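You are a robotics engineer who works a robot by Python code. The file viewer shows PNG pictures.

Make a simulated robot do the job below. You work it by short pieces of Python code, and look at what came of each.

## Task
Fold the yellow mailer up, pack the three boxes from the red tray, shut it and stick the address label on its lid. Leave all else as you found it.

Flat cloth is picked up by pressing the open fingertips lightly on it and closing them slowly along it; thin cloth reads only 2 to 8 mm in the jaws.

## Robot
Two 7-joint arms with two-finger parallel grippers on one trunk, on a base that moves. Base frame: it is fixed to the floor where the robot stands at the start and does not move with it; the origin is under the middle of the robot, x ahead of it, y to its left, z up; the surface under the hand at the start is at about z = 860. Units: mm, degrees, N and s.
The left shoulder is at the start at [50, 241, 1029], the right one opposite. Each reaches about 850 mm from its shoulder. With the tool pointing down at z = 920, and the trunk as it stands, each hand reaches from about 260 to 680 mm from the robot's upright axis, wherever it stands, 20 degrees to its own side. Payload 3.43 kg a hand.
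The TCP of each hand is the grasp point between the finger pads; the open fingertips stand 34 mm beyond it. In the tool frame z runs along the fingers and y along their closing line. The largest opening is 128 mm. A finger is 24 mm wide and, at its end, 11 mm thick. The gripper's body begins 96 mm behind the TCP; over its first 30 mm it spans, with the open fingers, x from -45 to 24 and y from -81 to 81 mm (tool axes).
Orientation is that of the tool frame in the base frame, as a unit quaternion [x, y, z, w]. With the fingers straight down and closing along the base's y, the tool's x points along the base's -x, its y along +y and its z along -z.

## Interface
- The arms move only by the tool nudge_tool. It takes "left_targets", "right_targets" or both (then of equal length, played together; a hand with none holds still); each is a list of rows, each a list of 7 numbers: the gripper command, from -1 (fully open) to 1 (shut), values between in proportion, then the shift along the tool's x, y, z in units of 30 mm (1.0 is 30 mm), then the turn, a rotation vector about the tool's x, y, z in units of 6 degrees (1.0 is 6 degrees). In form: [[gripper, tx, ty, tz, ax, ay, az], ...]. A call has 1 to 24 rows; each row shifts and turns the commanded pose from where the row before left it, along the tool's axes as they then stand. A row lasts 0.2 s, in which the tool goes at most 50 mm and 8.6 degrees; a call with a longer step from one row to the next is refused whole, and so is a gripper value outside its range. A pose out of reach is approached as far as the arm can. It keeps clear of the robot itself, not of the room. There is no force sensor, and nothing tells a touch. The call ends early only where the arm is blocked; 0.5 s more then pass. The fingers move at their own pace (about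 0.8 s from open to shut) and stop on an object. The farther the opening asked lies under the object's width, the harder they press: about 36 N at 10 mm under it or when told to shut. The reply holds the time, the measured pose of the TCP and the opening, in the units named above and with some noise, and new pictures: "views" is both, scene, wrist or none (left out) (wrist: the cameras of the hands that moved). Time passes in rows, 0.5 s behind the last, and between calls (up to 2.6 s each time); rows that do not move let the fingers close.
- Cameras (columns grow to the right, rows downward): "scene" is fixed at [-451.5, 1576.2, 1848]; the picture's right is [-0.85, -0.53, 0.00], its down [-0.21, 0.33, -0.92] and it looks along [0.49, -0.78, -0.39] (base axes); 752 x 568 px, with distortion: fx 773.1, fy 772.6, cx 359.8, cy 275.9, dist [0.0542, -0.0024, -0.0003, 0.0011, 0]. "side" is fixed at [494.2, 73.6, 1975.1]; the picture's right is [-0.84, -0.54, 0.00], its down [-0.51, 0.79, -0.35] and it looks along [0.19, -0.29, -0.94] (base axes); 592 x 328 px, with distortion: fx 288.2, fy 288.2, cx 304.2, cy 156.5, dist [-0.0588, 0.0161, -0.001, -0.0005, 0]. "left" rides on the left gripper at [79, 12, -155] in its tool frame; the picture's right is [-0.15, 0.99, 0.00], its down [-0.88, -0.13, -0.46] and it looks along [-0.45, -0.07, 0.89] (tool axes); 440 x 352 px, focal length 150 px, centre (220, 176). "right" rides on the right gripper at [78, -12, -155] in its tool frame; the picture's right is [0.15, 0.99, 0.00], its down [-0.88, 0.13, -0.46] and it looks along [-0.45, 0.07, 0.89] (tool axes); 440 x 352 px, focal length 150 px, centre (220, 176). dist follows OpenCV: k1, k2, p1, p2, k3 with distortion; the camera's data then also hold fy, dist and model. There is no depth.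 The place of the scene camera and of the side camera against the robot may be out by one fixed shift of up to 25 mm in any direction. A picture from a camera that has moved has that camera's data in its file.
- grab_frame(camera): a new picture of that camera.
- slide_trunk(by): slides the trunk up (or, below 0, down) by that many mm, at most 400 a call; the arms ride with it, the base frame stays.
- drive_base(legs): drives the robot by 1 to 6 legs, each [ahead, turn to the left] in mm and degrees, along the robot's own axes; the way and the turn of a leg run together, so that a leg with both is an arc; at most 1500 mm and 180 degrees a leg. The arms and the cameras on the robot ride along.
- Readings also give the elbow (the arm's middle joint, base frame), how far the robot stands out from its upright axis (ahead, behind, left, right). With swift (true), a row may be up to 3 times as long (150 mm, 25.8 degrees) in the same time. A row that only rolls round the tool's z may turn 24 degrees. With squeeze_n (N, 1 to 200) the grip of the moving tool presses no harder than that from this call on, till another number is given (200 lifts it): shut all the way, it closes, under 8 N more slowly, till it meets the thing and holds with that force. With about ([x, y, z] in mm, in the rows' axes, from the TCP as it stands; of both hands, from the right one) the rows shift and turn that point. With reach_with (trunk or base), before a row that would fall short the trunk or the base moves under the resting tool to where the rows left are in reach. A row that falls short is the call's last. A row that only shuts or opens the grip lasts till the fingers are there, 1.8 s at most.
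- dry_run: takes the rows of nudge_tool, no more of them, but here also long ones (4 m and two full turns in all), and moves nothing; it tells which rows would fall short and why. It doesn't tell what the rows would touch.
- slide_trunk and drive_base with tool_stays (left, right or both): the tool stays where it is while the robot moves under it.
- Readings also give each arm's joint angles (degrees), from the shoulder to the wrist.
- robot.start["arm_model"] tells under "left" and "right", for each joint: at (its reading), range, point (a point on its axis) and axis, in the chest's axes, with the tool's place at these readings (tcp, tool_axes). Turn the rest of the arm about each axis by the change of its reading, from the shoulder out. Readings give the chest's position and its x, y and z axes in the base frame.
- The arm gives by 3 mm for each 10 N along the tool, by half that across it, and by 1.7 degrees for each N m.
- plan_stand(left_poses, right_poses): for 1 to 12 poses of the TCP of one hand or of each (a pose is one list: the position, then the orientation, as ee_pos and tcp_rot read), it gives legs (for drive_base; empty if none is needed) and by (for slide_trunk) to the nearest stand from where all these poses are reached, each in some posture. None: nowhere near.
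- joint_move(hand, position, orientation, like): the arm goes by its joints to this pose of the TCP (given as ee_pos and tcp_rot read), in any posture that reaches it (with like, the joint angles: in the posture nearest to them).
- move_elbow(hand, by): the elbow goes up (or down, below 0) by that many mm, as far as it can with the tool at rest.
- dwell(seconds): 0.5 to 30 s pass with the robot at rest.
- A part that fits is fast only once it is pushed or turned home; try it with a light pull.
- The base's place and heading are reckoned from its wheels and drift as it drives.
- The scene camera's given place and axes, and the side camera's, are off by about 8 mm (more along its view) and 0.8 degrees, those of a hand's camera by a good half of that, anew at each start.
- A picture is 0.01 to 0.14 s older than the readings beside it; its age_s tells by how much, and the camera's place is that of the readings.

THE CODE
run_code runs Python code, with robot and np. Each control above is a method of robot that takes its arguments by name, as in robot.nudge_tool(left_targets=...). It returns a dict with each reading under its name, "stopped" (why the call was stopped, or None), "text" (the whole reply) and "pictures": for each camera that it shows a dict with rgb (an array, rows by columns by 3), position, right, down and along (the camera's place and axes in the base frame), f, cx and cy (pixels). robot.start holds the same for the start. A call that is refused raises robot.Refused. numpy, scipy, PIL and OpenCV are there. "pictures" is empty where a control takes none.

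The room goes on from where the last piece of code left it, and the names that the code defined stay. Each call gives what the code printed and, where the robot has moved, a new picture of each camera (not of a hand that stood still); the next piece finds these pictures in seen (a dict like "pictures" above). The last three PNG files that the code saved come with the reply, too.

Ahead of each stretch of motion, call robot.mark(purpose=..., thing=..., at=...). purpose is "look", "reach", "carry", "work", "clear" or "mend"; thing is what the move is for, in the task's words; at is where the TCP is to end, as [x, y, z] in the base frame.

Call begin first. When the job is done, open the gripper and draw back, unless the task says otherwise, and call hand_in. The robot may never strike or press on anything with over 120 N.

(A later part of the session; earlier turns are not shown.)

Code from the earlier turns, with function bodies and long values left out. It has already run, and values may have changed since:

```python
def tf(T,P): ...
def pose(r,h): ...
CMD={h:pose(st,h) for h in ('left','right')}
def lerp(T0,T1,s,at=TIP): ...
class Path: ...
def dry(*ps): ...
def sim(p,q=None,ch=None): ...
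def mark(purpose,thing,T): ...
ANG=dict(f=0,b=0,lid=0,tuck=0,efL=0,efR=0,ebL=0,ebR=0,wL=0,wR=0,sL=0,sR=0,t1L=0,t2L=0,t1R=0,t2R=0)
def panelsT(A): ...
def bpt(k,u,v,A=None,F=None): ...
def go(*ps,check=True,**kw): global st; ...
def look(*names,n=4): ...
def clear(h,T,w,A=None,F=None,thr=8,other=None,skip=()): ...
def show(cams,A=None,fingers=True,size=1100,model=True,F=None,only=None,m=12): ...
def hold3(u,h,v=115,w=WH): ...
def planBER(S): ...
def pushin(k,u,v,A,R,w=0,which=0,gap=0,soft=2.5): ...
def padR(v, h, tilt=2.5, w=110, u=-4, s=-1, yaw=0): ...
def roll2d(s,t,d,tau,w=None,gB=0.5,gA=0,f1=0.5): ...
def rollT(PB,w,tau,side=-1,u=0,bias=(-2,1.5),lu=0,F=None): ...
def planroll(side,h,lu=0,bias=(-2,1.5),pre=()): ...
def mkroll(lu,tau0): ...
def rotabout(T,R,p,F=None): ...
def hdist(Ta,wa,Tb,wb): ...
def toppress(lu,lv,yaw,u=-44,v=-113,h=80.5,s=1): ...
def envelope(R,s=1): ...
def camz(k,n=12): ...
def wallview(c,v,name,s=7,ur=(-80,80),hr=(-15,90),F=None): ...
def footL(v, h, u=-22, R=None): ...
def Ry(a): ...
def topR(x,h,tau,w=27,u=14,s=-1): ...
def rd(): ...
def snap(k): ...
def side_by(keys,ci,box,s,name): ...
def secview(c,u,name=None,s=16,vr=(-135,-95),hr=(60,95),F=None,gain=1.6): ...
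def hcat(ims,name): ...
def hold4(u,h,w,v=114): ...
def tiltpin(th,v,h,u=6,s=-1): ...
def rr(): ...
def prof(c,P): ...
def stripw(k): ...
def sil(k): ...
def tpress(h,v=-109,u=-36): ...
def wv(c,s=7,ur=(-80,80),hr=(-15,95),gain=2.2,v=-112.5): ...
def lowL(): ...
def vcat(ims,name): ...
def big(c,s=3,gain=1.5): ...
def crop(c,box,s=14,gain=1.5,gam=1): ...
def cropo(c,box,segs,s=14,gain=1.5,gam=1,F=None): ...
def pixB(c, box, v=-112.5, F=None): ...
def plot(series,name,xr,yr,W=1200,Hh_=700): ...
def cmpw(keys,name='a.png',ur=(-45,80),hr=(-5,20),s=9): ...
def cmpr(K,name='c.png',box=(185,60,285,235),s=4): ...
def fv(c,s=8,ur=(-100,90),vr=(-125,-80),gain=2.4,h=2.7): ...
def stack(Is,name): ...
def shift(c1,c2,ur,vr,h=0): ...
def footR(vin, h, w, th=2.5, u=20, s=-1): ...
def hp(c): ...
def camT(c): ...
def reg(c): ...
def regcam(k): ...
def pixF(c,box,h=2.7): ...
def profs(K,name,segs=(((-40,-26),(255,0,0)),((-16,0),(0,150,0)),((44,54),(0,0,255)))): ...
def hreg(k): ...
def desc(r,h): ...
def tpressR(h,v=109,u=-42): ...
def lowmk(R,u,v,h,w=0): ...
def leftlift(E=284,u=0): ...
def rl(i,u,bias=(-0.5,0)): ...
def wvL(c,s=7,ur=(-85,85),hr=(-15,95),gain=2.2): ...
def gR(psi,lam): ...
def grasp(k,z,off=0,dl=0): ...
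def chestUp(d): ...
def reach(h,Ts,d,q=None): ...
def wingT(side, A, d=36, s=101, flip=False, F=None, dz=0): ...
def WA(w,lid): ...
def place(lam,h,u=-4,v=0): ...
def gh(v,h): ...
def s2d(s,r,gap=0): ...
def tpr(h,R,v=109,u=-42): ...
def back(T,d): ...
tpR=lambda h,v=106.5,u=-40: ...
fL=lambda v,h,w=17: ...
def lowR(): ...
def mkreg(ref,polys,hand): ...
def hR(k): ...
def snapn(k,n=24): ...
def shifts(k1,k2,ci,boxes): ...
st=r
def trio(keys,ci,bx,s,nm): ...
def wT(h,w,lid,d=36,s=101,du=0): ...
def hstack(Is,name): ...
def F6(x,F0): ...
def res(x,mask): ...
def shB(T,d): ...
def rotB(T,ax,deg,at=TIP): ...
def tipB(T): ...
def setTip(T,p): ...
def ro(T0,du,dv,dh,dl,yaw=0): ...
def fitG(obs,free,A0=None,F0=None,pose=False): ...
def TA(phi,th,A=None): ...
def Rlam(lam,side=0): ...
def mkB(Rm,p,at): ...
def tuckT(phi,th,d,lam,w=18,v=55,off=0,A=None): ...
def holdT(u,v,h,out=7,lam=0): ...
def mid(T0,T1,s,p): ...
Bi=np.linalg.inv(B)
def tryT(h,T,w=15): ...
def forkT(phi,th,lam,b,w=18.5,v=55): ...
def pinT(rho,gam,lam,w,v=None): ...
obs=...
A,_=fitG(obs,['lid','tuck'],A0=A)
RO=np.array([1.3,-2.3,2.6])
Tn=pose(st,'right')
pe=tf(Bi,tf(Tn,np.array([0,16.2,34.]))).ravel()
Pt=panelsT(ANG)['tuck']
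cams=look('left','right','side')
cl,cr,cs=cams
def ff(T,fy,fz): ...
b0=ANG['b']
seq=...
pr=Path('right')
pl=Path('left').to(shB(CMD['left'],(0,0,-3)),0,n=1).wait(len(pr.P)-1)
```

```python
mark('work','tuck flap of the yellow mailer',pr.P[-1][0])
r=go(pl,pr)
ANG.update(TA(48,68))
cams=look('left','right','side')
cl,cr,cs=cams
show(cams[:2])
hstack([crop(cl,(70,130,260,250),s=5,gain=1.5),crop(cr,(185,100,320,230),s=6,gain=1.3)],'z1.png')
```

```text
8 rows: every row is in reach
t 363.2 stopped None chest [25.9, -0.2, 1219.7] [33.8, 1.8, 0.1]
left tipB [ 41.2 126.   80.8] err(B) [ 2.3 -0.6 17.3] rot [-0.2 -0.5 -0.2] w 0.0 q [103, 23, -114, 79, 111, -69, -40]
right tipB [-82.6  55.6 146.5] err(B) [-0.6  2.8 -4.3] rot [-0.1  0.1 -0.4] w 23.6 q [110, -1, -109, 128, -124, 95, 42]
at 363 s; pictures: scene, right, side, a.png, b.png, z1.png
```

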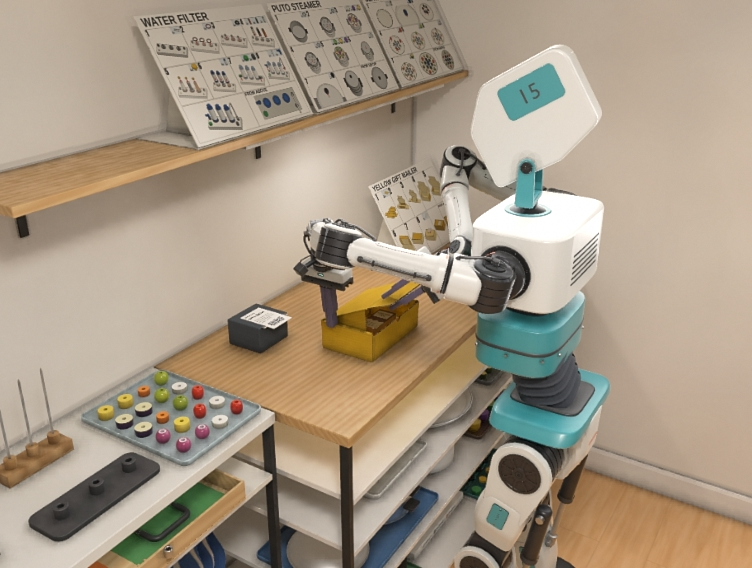

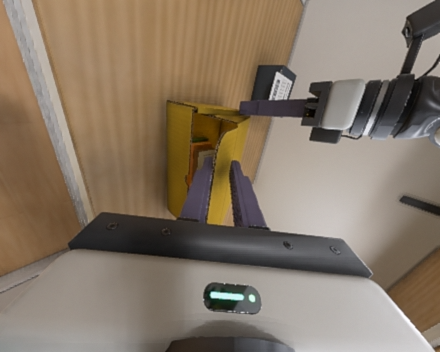

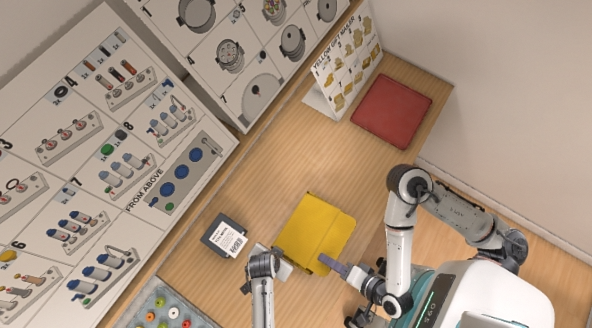

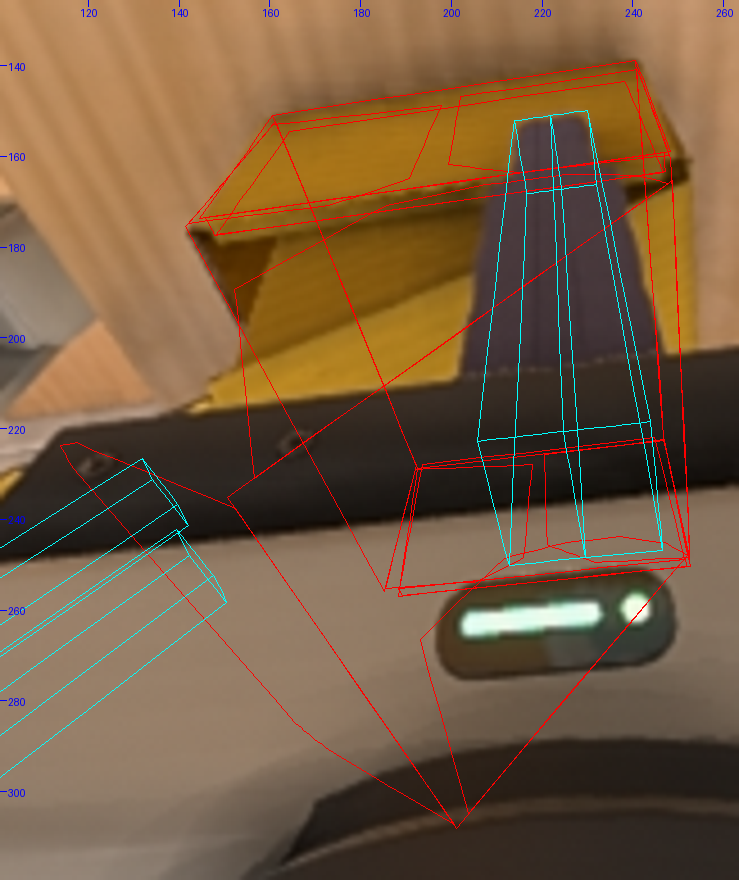

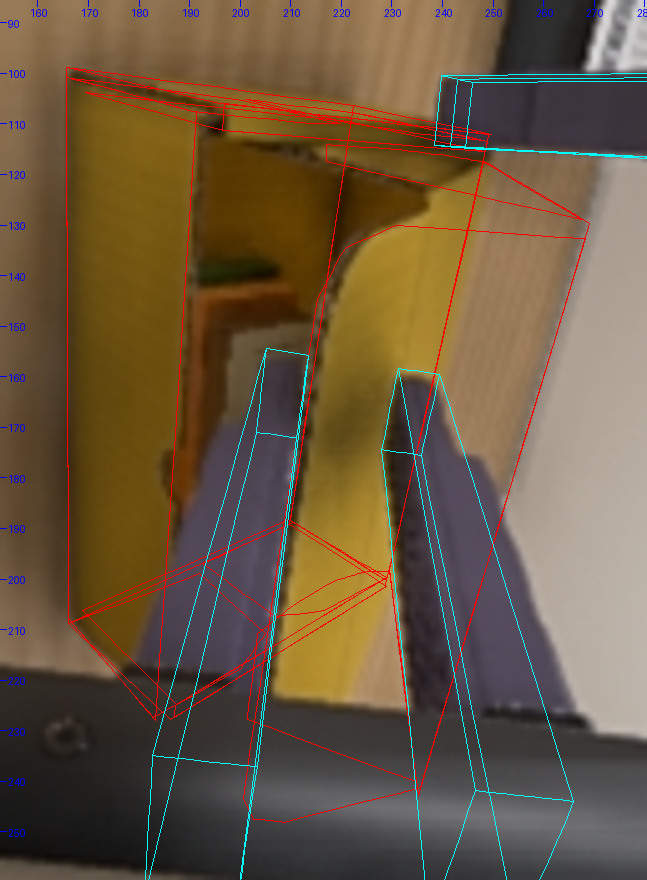

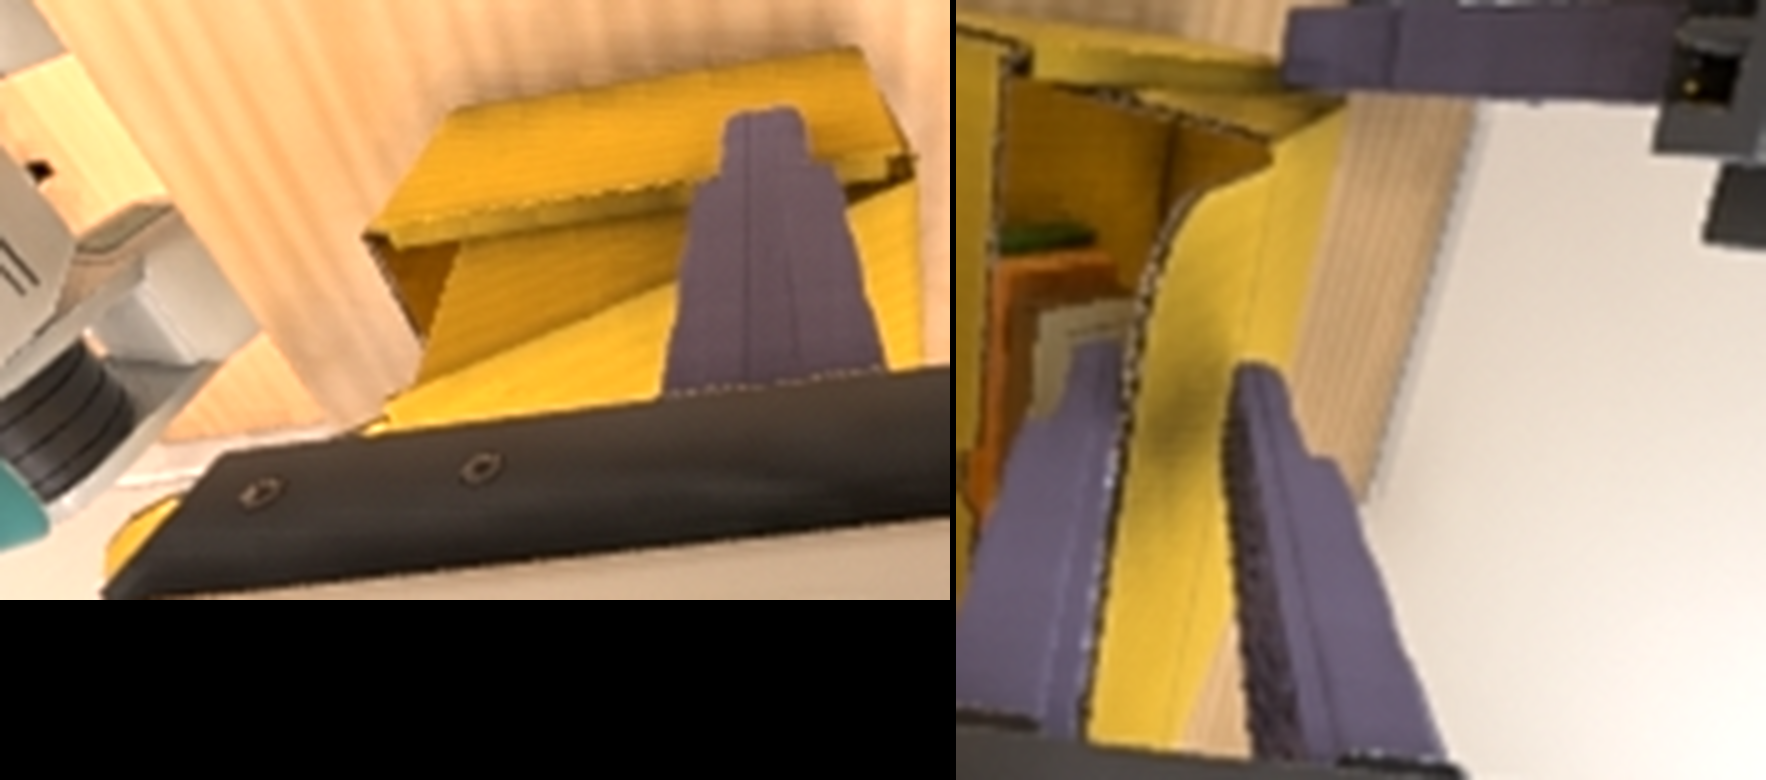

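```python
snapW=cams
A=dict(ANG);A['b']=84.5;A=TA(63,8,A)
obs=[(cl,'lid',(302,109),(146.3,210.5)),(cr,'lid',(302,109),(237.3,124)),(cl,'lid',(153.3,109),(252.5,165)),(cr,'lid',(153.3,109),(249.5,116.5)),
     (cl,'tuck',(370,98),(92,237)),(cr,'tuck',(370,98),(221.5,136)),(cl,'f',(-153,117),(142.3,176)),(cl,'f',(-76,117),(161,151.3))]
A,Fx=fitG(obs,['lid','tuck','b'],A0=A,pose=True)
show(cams,A,F=Fx)
```

```text
{'lid': 70.2, 'tuck': 6.3, 'b': 84.6, 'du': 0.2, 'dv': 0.1, 'dyaw': -0.2} [ 2.1 -2.2  2.3 -0.7  1.5 -0.4  0.3  1.1 -3.1 -0.  -1.8  2.9 -0.6 -0.8  0.5  0.8]
at 363 s; pictures: a.png, b.png, c.png
```

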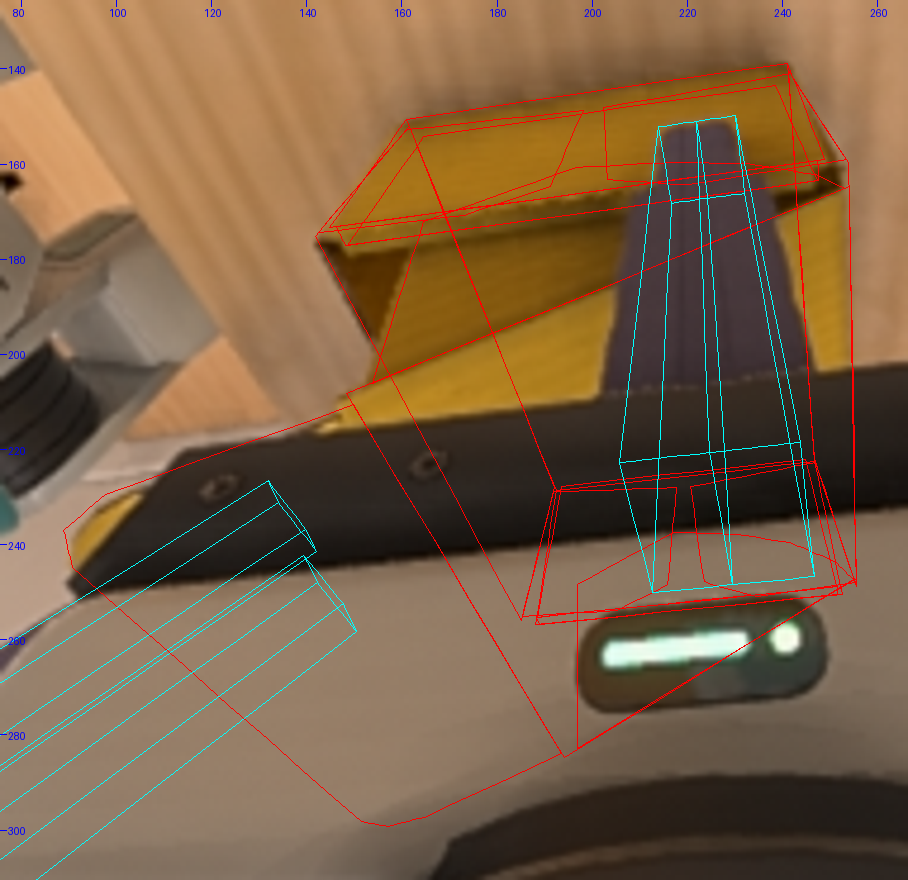

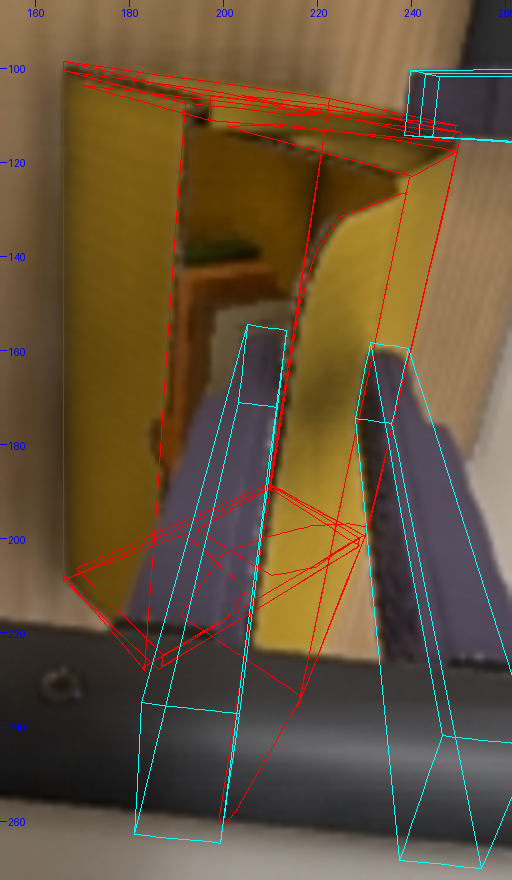

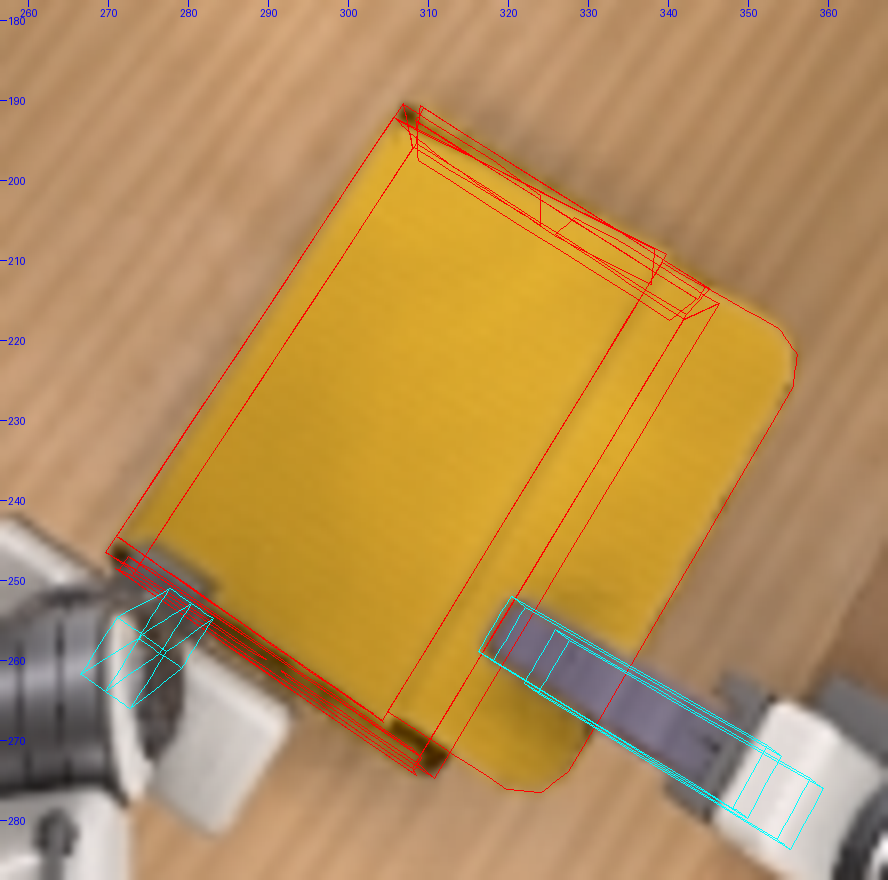

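```python
B=Fx.copy();Bi=np.linalg.inv(B);ANG.update(A)
Oh=tf(Bi,bpt('lid',153.3,0,A=ANG,F=B)).ravel();Te=tf(Bi,bpt('tuck',375,0,A=ANG,F=B)).ravel();print(Oh,Te)
SL=10
Rt=Rlam(0,SL);print(np.round(Rt,2))
if Rt[1,2]<0: SL=-SL
print(SL,np.round(Rlam(0,SL),2))
WW=126;VV=18
def padT(u,h,lam,dip=10,w=WW,v=VV):
    return mkB(Rlam(lam,SL),np.array([u,v,h])+RO,(0,-w/2,34-dip))
E0=padT(Te[0]-8,Te[2],2)
print(np.round(tipB(E0),1))
R0_=CMD['right']
pr=Path('right')
ss=[0.04,0.14,0.3,0.48,0.66,0.82,0.94,1.0];ws=[60,95,WW,WW,WW,WW,WW,WW]
for s,w in zip(ss,ws):
    T=lerp(R0_,E0,s);pr.to(T,w,n=1)
wl=[24,24,50,82,114,WW,WW,WW,WW,WW,WW]
for i,(T,w) in enumerate(pr.P):
    print(np.round(tipB(T)),w,clear('right',T,w,thr=9),clear('right',T,wl[i],thr=9),round(hdist(CMD['left'],0,T,w)))
sim(pr)
def rhoT(th): return np.sqrt(148.7**2+73**2+2*148.7*73*np.cos(np.radians(th)))
for th,gam,lam in [(10,69,2),(20,71,2),(30,73,3),(45,75.5,4),(60,77.5,5),(80,80,5)]:
    g=np.radians(gam);ro_=rhoT(th);ph=gam-np.degrees(np.arcsin(73*np.sin(np.radians(th))/ro_))
    T=padT(Oh[0]-ro_*np.sin(g),Oh[2]+ro_*np.cos(g),lam)
    print(th,round(ph,1),np.round(tipB(T)),clear('right',T,WW,TA(ph,th),thr=16,skip=('tuck',)),round(hdist(CMD['left'],0,T,WW)),reach('right',[T],0)[0])
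```

```text
[83.26 -0.   77.96] [-120.36   -0.    164.9 ]
[[ 0.    1.    0.  ]
 [ 0.98  0.    0.17]
 [ 0.17  0.   -0.98]]
10 [[ 0.    1.    0.  ]
 [ 0.98  0.    0.17]
 [ 0.17  0.   -0.98]]
[-63.8  17.4 159.9]
[-82.  51. 151.] 60.0 [] ['tip-tuck 1', 'shaft-tuck 2'] 63
[-80.  47. 152.] 95.0 [] ['tip-tuck 0', 'shaft-tuck 2'] 58
[-77.  42. 153.] 126.0 [] ['tip-tuck 0', 'shaft-tuck 2'] 51
[-75.  39. 154.] 126.0 [] ['tip-tuck 8', 'shaft-tuck 8'] 52
[-74.  36. 155.] 126.0 [] [] 54
[-72.  32. 156.] 126.0 [] [] 57
[-70.  29. 157.] 126.0 [] [] 60
[-67.  24. 158.] 126.0 [] [] 66
[-65.  20. 159.] 126.0 ['tip-tuck 8'] ['tip-tuck 8'] 71
[-64.  17. 160.] 126.0 ['tip-tuck 7'] ['tip-tuck 7'] 74
[(16, 0), (17, 0), (19, 0), (21, 0), (23, 0), (26, 0), (29, 0), (35, 0), (39, 0), (37, 0)] [105.  24. -96. 101. -76.  78. -14.]
10 65.7 [-58.  17. 152.] [] 75 [(38, 0, [104, 24, -96, 100, -77, 77, -15])]
20 64.4 [-59.  17. 144.] [] 76 [(39, 0, [103, 24, -97, 101, -78, 76, -15])]
30 63.2 [-58.  17. 137.] [] 77 [(40, 0, [102, 24, -97, 102, -80, 75, -14])]
45 61.1 [-52.  17. 127.] ['tip-lid 10'] 75 [(41, 0, [101, 24, -98, 102, -82, 74, -14])]
60 58.7 [-43.  17. 119.] ['tip-lid 5'] 69 [(42, 0, [101, 24, -98, 101, -84, 73, -15])]
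80 56.0 [-26.  17. 107.] ['tip-lid 1'] 56 [(42, 0, [99, 23, -99, 97, -84, 73, -17])]
at 363 s; pictures: none, as the robot has not moved
```

```python
mark('mend','tuck flap of the yellow mailer',E0)
r=go(pr)
cams=look('left','right','side')
cl,cr,cs=cams
show(cams[:2])
hstack([crop(cl,(70,130,260,250),s=5,gain=1.5),crop(cr,(140,80,320,230),s=5,gain=1.3)],'z1.png')
```

```text
10 rows: every row is in reach
t 365.7 stopped None chest [25.7, -0.1, 1219.7] [33.8, 1.8, 0.1]
left tipB [ 40.5 126.   80.8] err(B) [ 2.4 -0.6 17.3] rot [-0.2 -0.5 -0.2] w 0.0 q [103, 23, -114, 79, 111, -69, -40]
right tipB [-66.2  19.4 157.1] err(B) [-2.4  1.9 -2.8] rot [ 0.1  0.1 -0.3] w 125.5 q [101, 24, -92, 102, -79, 80, -14]
at 366 s; pictures: scene, right, side, a.png, b.png, z1.png
```

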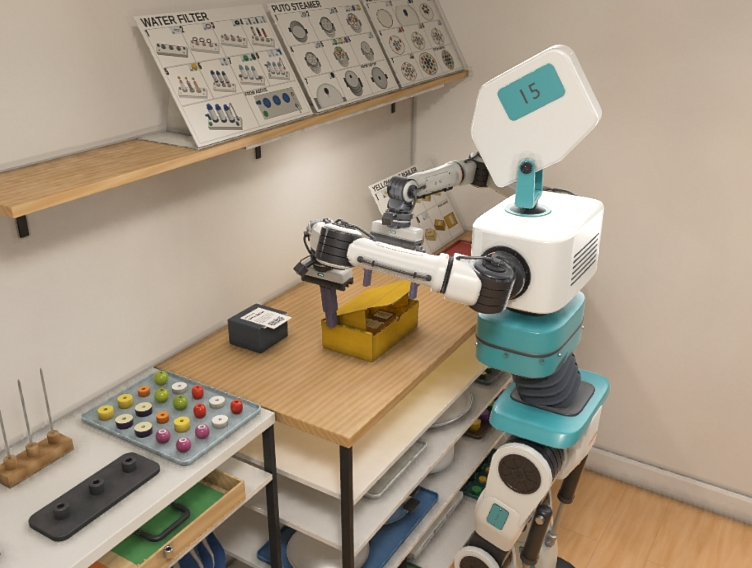

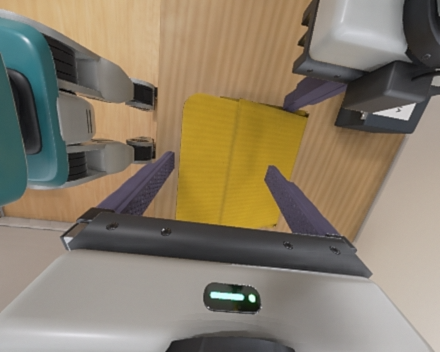

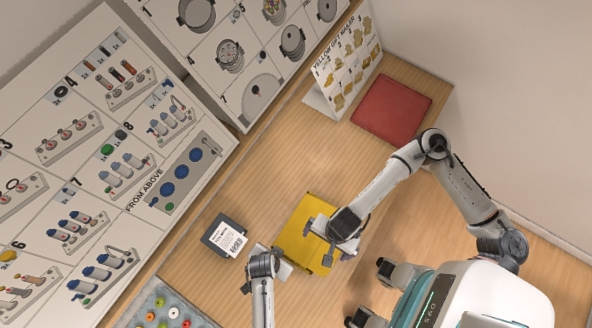

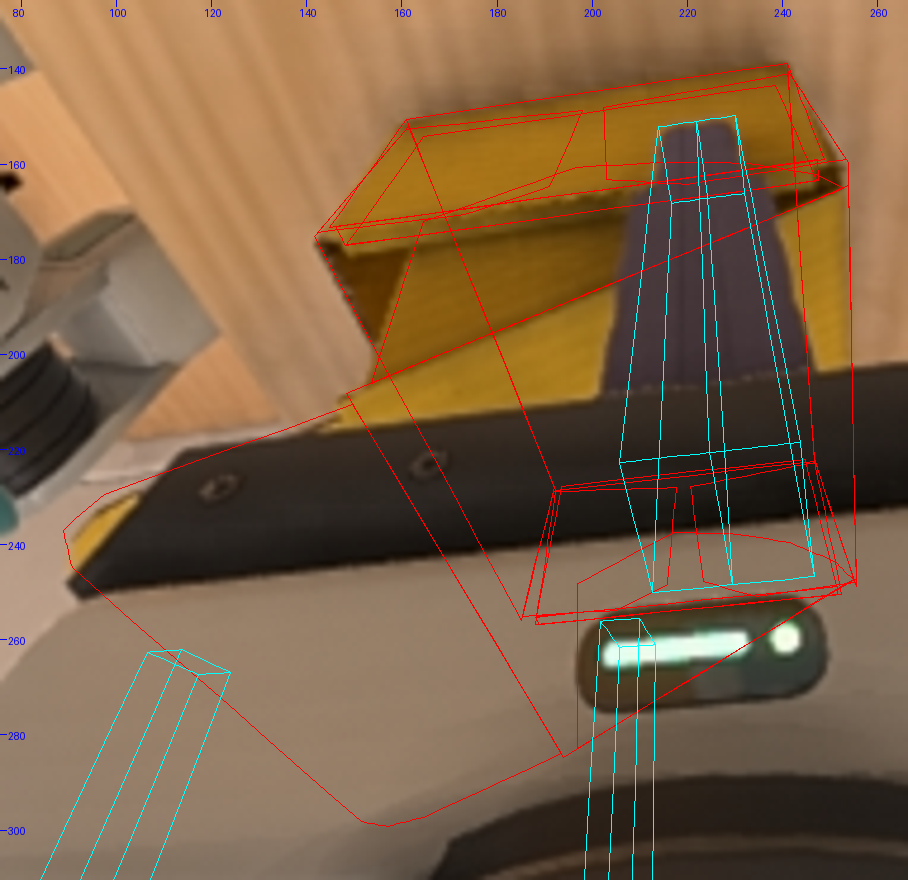

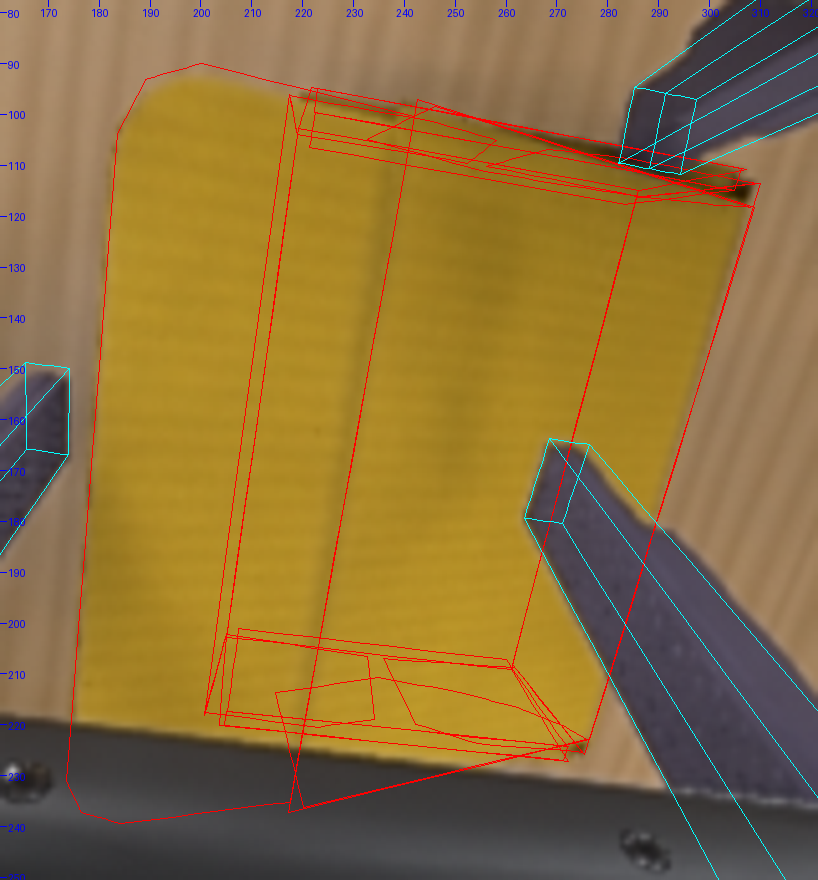

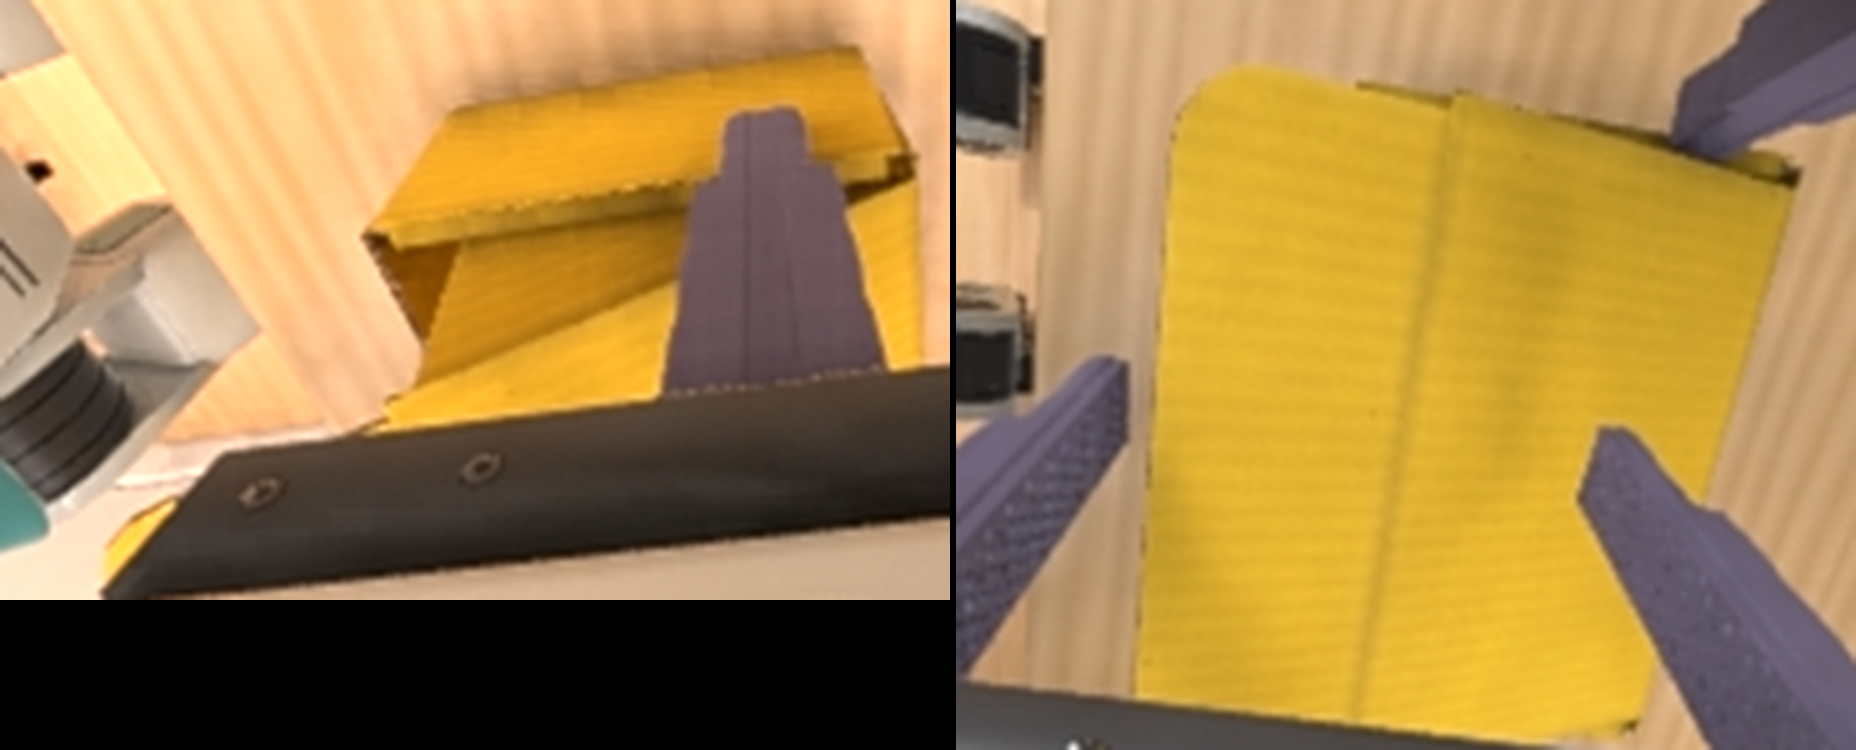

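```python
def pinTh(th,gam,lam,ex=0):
    g=np.radians(gam);ro_=rhoT(th);ph=gam-np.degrees(np.arcsin(73*np.sin(np.radians(th))/ro_));r2=ro_-ex
    return padT(Oh[0]-r2*np.sin(g),Oh[2]+r2*np.cos(g),lam),ph
pr=Path('right').to(padT(Te[0]+0.5,Te[2],2),WW,n=1)
for th,gam,lam,ex in [(12,67.1,2,2),(20,68.3,2,3),(30,70.3,3,3),(42,73.3,5,2.5),(55,75.8,8,2),(68,78,11,1.6),(80,79.7,13,1.5)]:
    T,ph=pinTh(th,gam,lam,ex);pr.to(T,WW,n=1)
    print(th,round(ph,1),np.round(tipB(T)),clear('right',T,WW,TA(ph,th),thr=20,skip=('tuck',)),round(hdist(CMD['left'],0,T,WW)))
mark('work','tuck flap of the yellow mailer',pr.P[-1][0])
r=go(pr)
ANG.update(TA(ph,80))
cams=look('left','right','side')
cl,cr,cs=cams
show(cams[:2])
hstack([crop(cl,(70,130,260,250),s=5,gain=1.5),crop(cr,(140,80,320,230),s=5,gain=1.3)],'z1.png')
```

```text
12 63.2 [-54.  17. 158.] [] 73
20 61.7 [-53.  17. 153.] [] 72
30 60.5 [-52.  17. 145.] [] 73
42 59.8 [-49.  17. 136.] ['tip-lid 18'] 76
55 58.4 [-43.  17. 128.] ['tip-lid 15'] 78
68 57.0 [-35.  17. 122.] ['tip-lid 15'] 78
80 55.7 [-24.  17. 116.] ['tip-lid 16'] 72
8 rows: every row is in reach
t 367.7 stopped None chest [25.8, -0.2, 1218.2] [33.9, 1.8, 0.1]
left tipB [ 41.7 125.3  78.8] err(B) [ 3.4 -1.3 15.3] rot [-0.6 -0.7 -0. ] w 0.0 q [103, 23, -114, 79, 111, -69, -40]
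right tipB [-28.8  19.  114.6] err(B) [-4.1  1.7 -1.8] rot [ 0.9 -0.3 -0.3] w 126.0 q [100, 24, -98, 105, -93, 72, -10]
at 368 s; pictures: scene, right, side, a.png, b.png, z1.png
```

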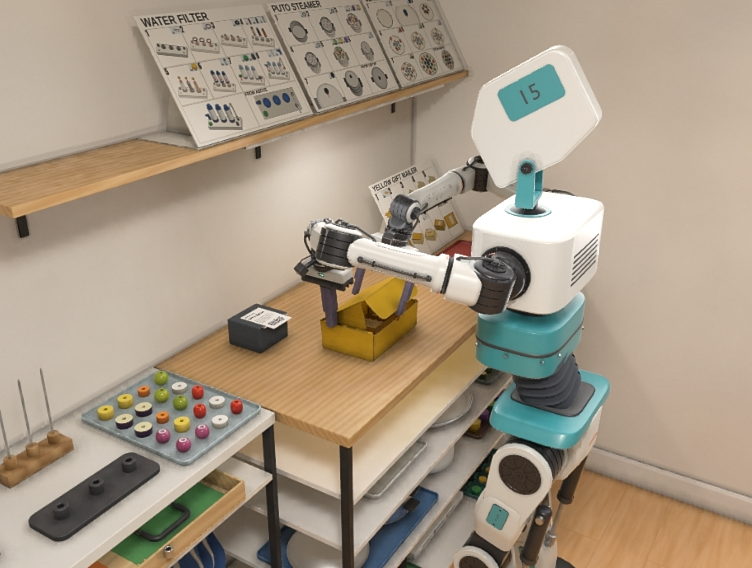

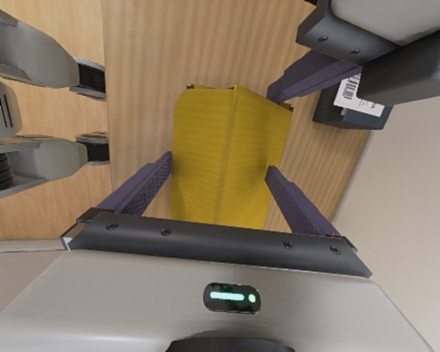

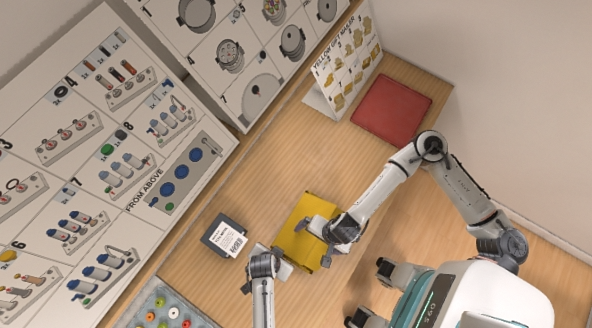

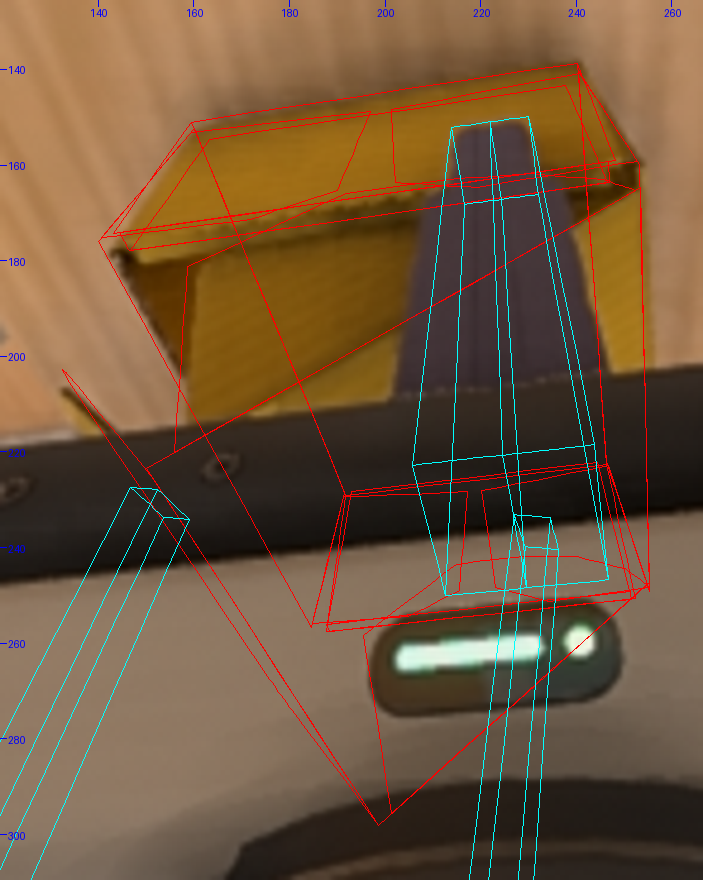

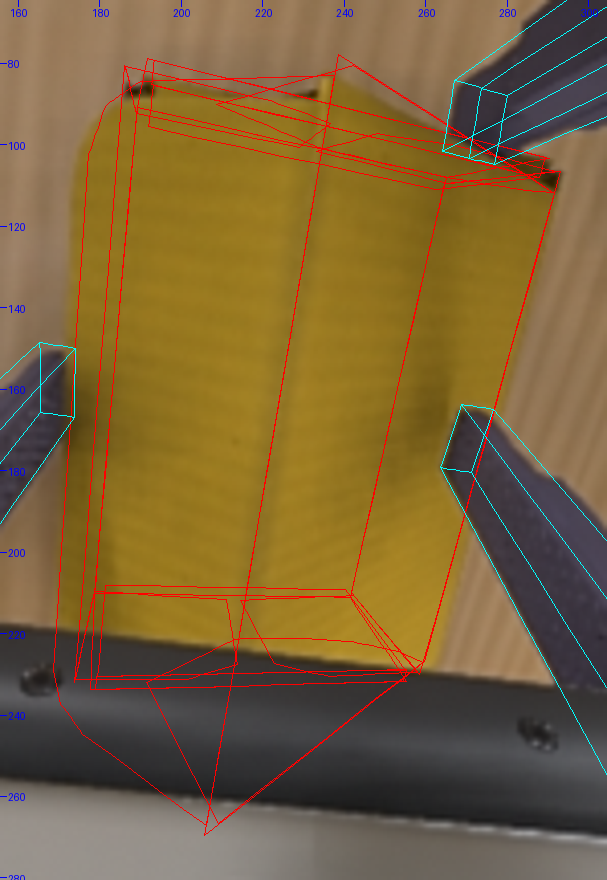

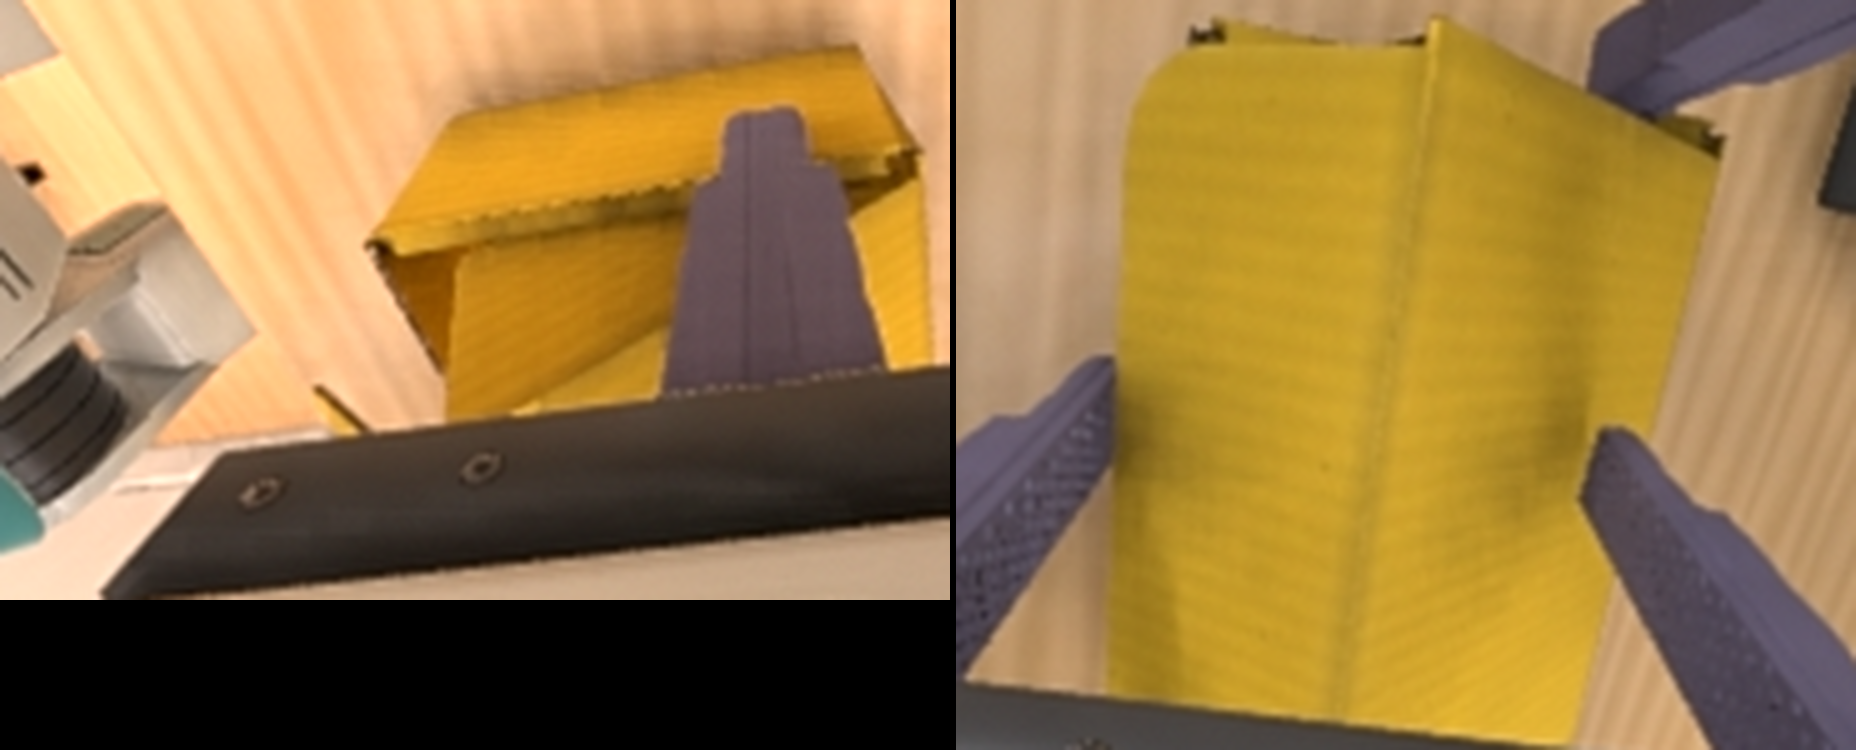

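```python
snapX=cams
hstack([crop(snapW[0],(135,132,262,190),s=8,gain=1.5),crop(cl,(135,132,262,190),s=8,gain=1.5)],'z1.png')
obs=[(cr,'lid',(302,109),(236.3,83.5)),(cl,'lid',(153.3,109),(253,165)),(cr,'lid',(153.3,109),(292.5,111)),
     (cl,'tuck',(370,98),(133,207.5)),(cr,'tuck',(370,98),(180,92.5)),(cl,'f',(-153,117),(143.3,179)),(cl,'f',(-76,117),(160.5,153.3)),(cl,'floor',(76,120),(241.5,139.3)),(cr,'f',(-153,117),(186.5,86.5))]
A,Fx=fitG(obs,['lid','tuck','b'],pose=True)
show(cams,A,F=Fx)
hstack([crop(snapW[0],(135,132,262,190),s=7,gain=1.5),crop(cl,(135,132,262,190),s=7,gain=1.5)],'z1.png')
```

```text
{'lid': 59.9, 'tuck': 77.6, 'b': 86.0, 'du': 5.0, 'dv': -2.4, 'dyaw': 1.7} [ 1.  -0.9  0.3 -0.1 -0.8  0.9 -0.6 -0.9 -0.9  2.6 -0.8 -0.4  1.3  1.3 -0.5 -0.6  0.5 -1.5]
at 368 s; pictures: b.png, c.png, z1.png
```

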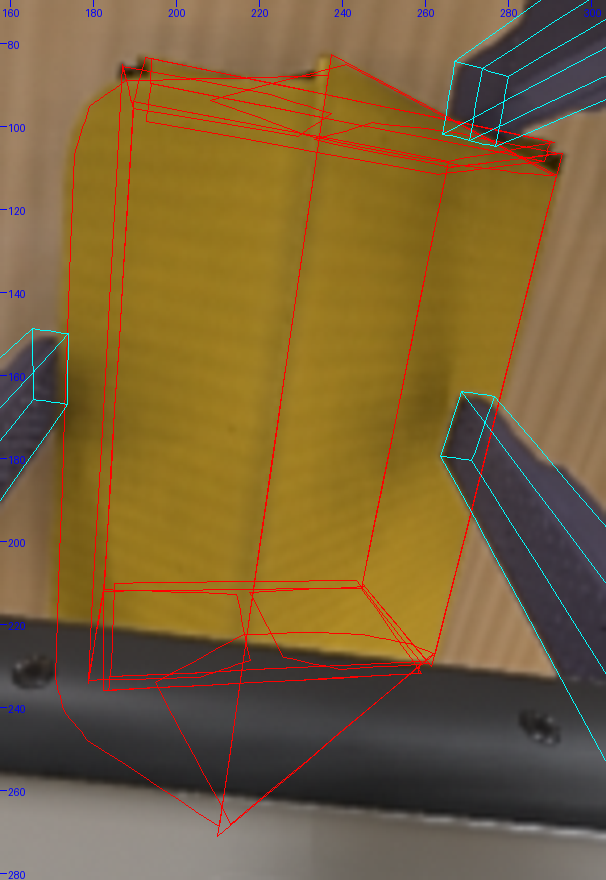

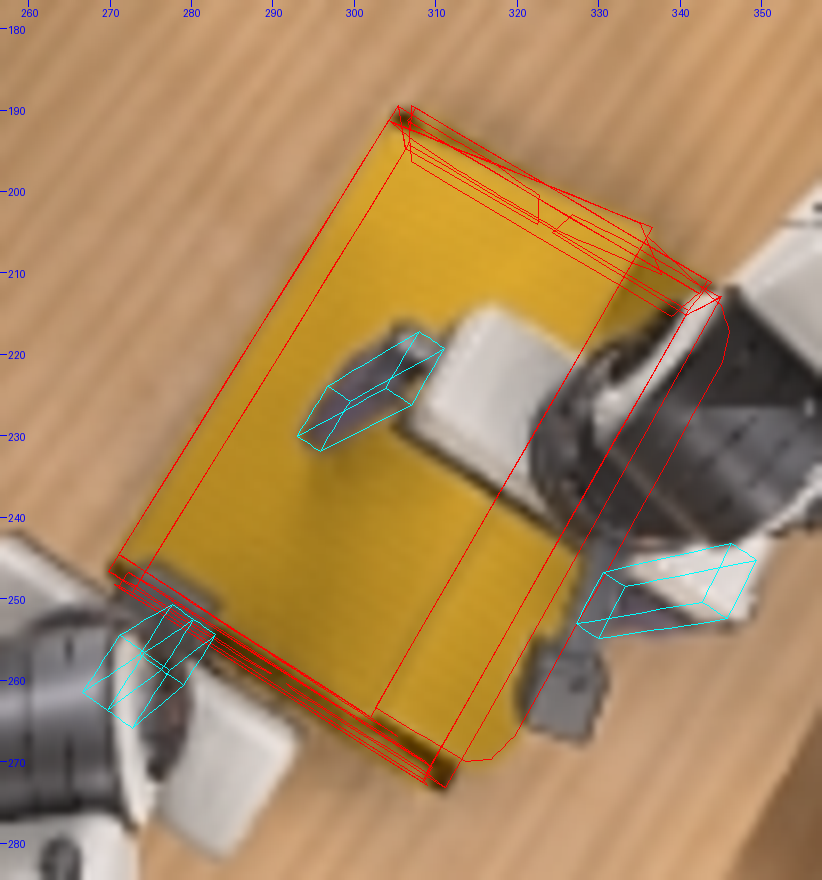

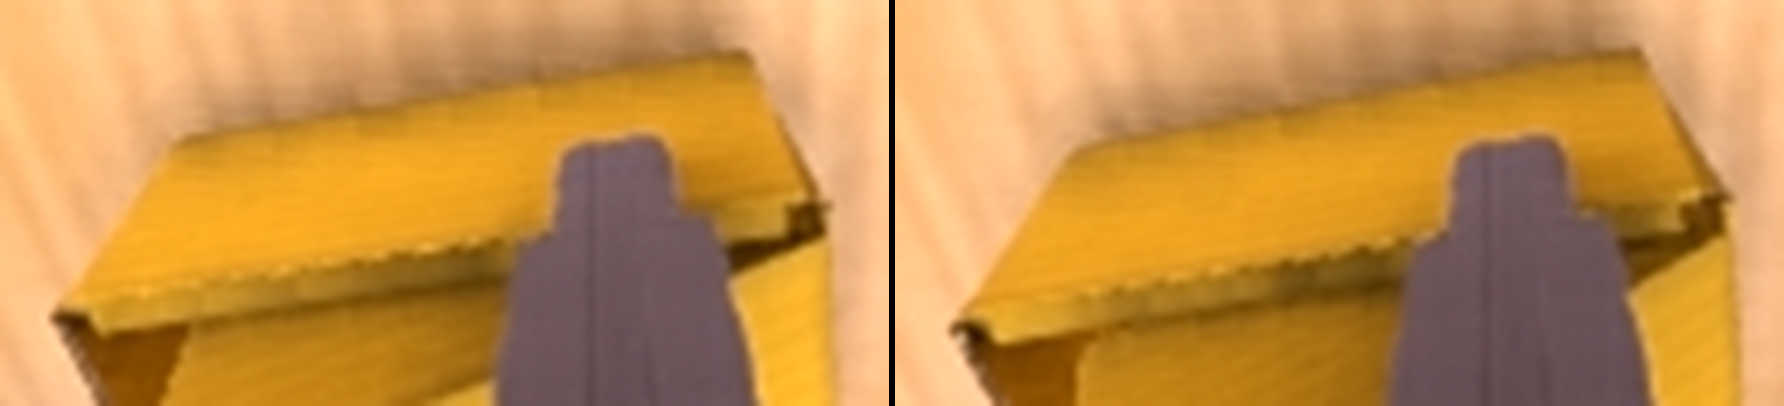

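```python
B=Fx.copy();Bi=np.linalg.inv(B);ANG.update(A)
Oh=tf(Bi,bpt('lid',153.3,0,A=ANG,F=B)).ravel();Te=tf(Bi,bpt('tuck',375,0,A=ANG,F=B)).ravel();print(Oh,Te)
Qr=tf(Bi,tf(pose(st,'right'),np.array([0,-63,24.]))).ravel();Qc=tf(Bi,tf(CMD['right'],np.array([0,-63,24.]))).ravel();print(Qr,Qc,tipB(pose(st,'left')))
def tipTuck(ph,th): return tf(Bi,bpt('tuck',375,0,A=TA(ph,th),F=B)).ravel()
dz=Qr[2]-Te[2];print('dz',dz)
pr=Path('right')
for ph,th,lam,du,v in [(56.3,64,11,0,19),(56.7,50,8,-0.5,19),(57,38,6,-2,19)]:
    t=tipTuck(ph,th);pr.to(padT(t[0]+du,t[2]+dz,lam,v=v),WW,n=1)
t=tipTuck(57,36);print(t)
pr.to(padT(t[0]-8,t[2]+12,5,v=23),WW,n=1)
pr.to(padT(t[0]-2,t[2]+24,5,v=29),WW,n=1)
for T,w in pr.P: print(np.round(tf(Bi,tf(T,np.array([0,-63,34.]))).ravel(),1),round(hdist(CMD['left'],0,T,WW)))
mark('work','tuck flap of the yellow mailer',pr.P[-1][0])
r=go(pr)
ANG.update(TA(57,36))
cams=look('left','right','side')
cl,cr,cs=cams
show(cams[:2])
hstack([crop(cl,(70,130,260,250),s=5,gain=1.5),crop(cr,(140,80,320,230),s=5,gain=1.3)],'z1.png')
```

```text
[81.39  0.   78.11] [-94.73  -0.   111.33]
[-96.8   22.01 110.87] [-92.2   20.83 111.88] [ 40.52 126.51  78.83]
dz -0.46085600520211756
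[-116.22   -0.    155.28]
[-102.2   18.4  116.3] 78
[-110.6   18.4  131.2] 76
[-115.7   18.4  145.1] 75
[-122.1   22.4  160.1] 69
[-116.1   28.4  172.1] 61
5 rows: every row is in reach
t 369.1 stopped None chest [26.2, -0.2, 1218.2] [33.8, 1.8, 0.1]
left tipB [ 40.7 126.4  78.8] err(B) [ 3.5 -1.5 15.3] rot [-0.6 -0.6  0.1] w 0.0 q [103, 23, -114, 79, 111, -69, -40]
right tipB [-53.8  30.6 175.6] err(B) [-0.5  2.3 -1.9] rot [-0.1 -0.2  0. ] w 125.6 q [104, 22, -92, 99, -79, 81, -16]
at 369 s; pictures: scene, right, side, a.png, b.png, z1.png
```

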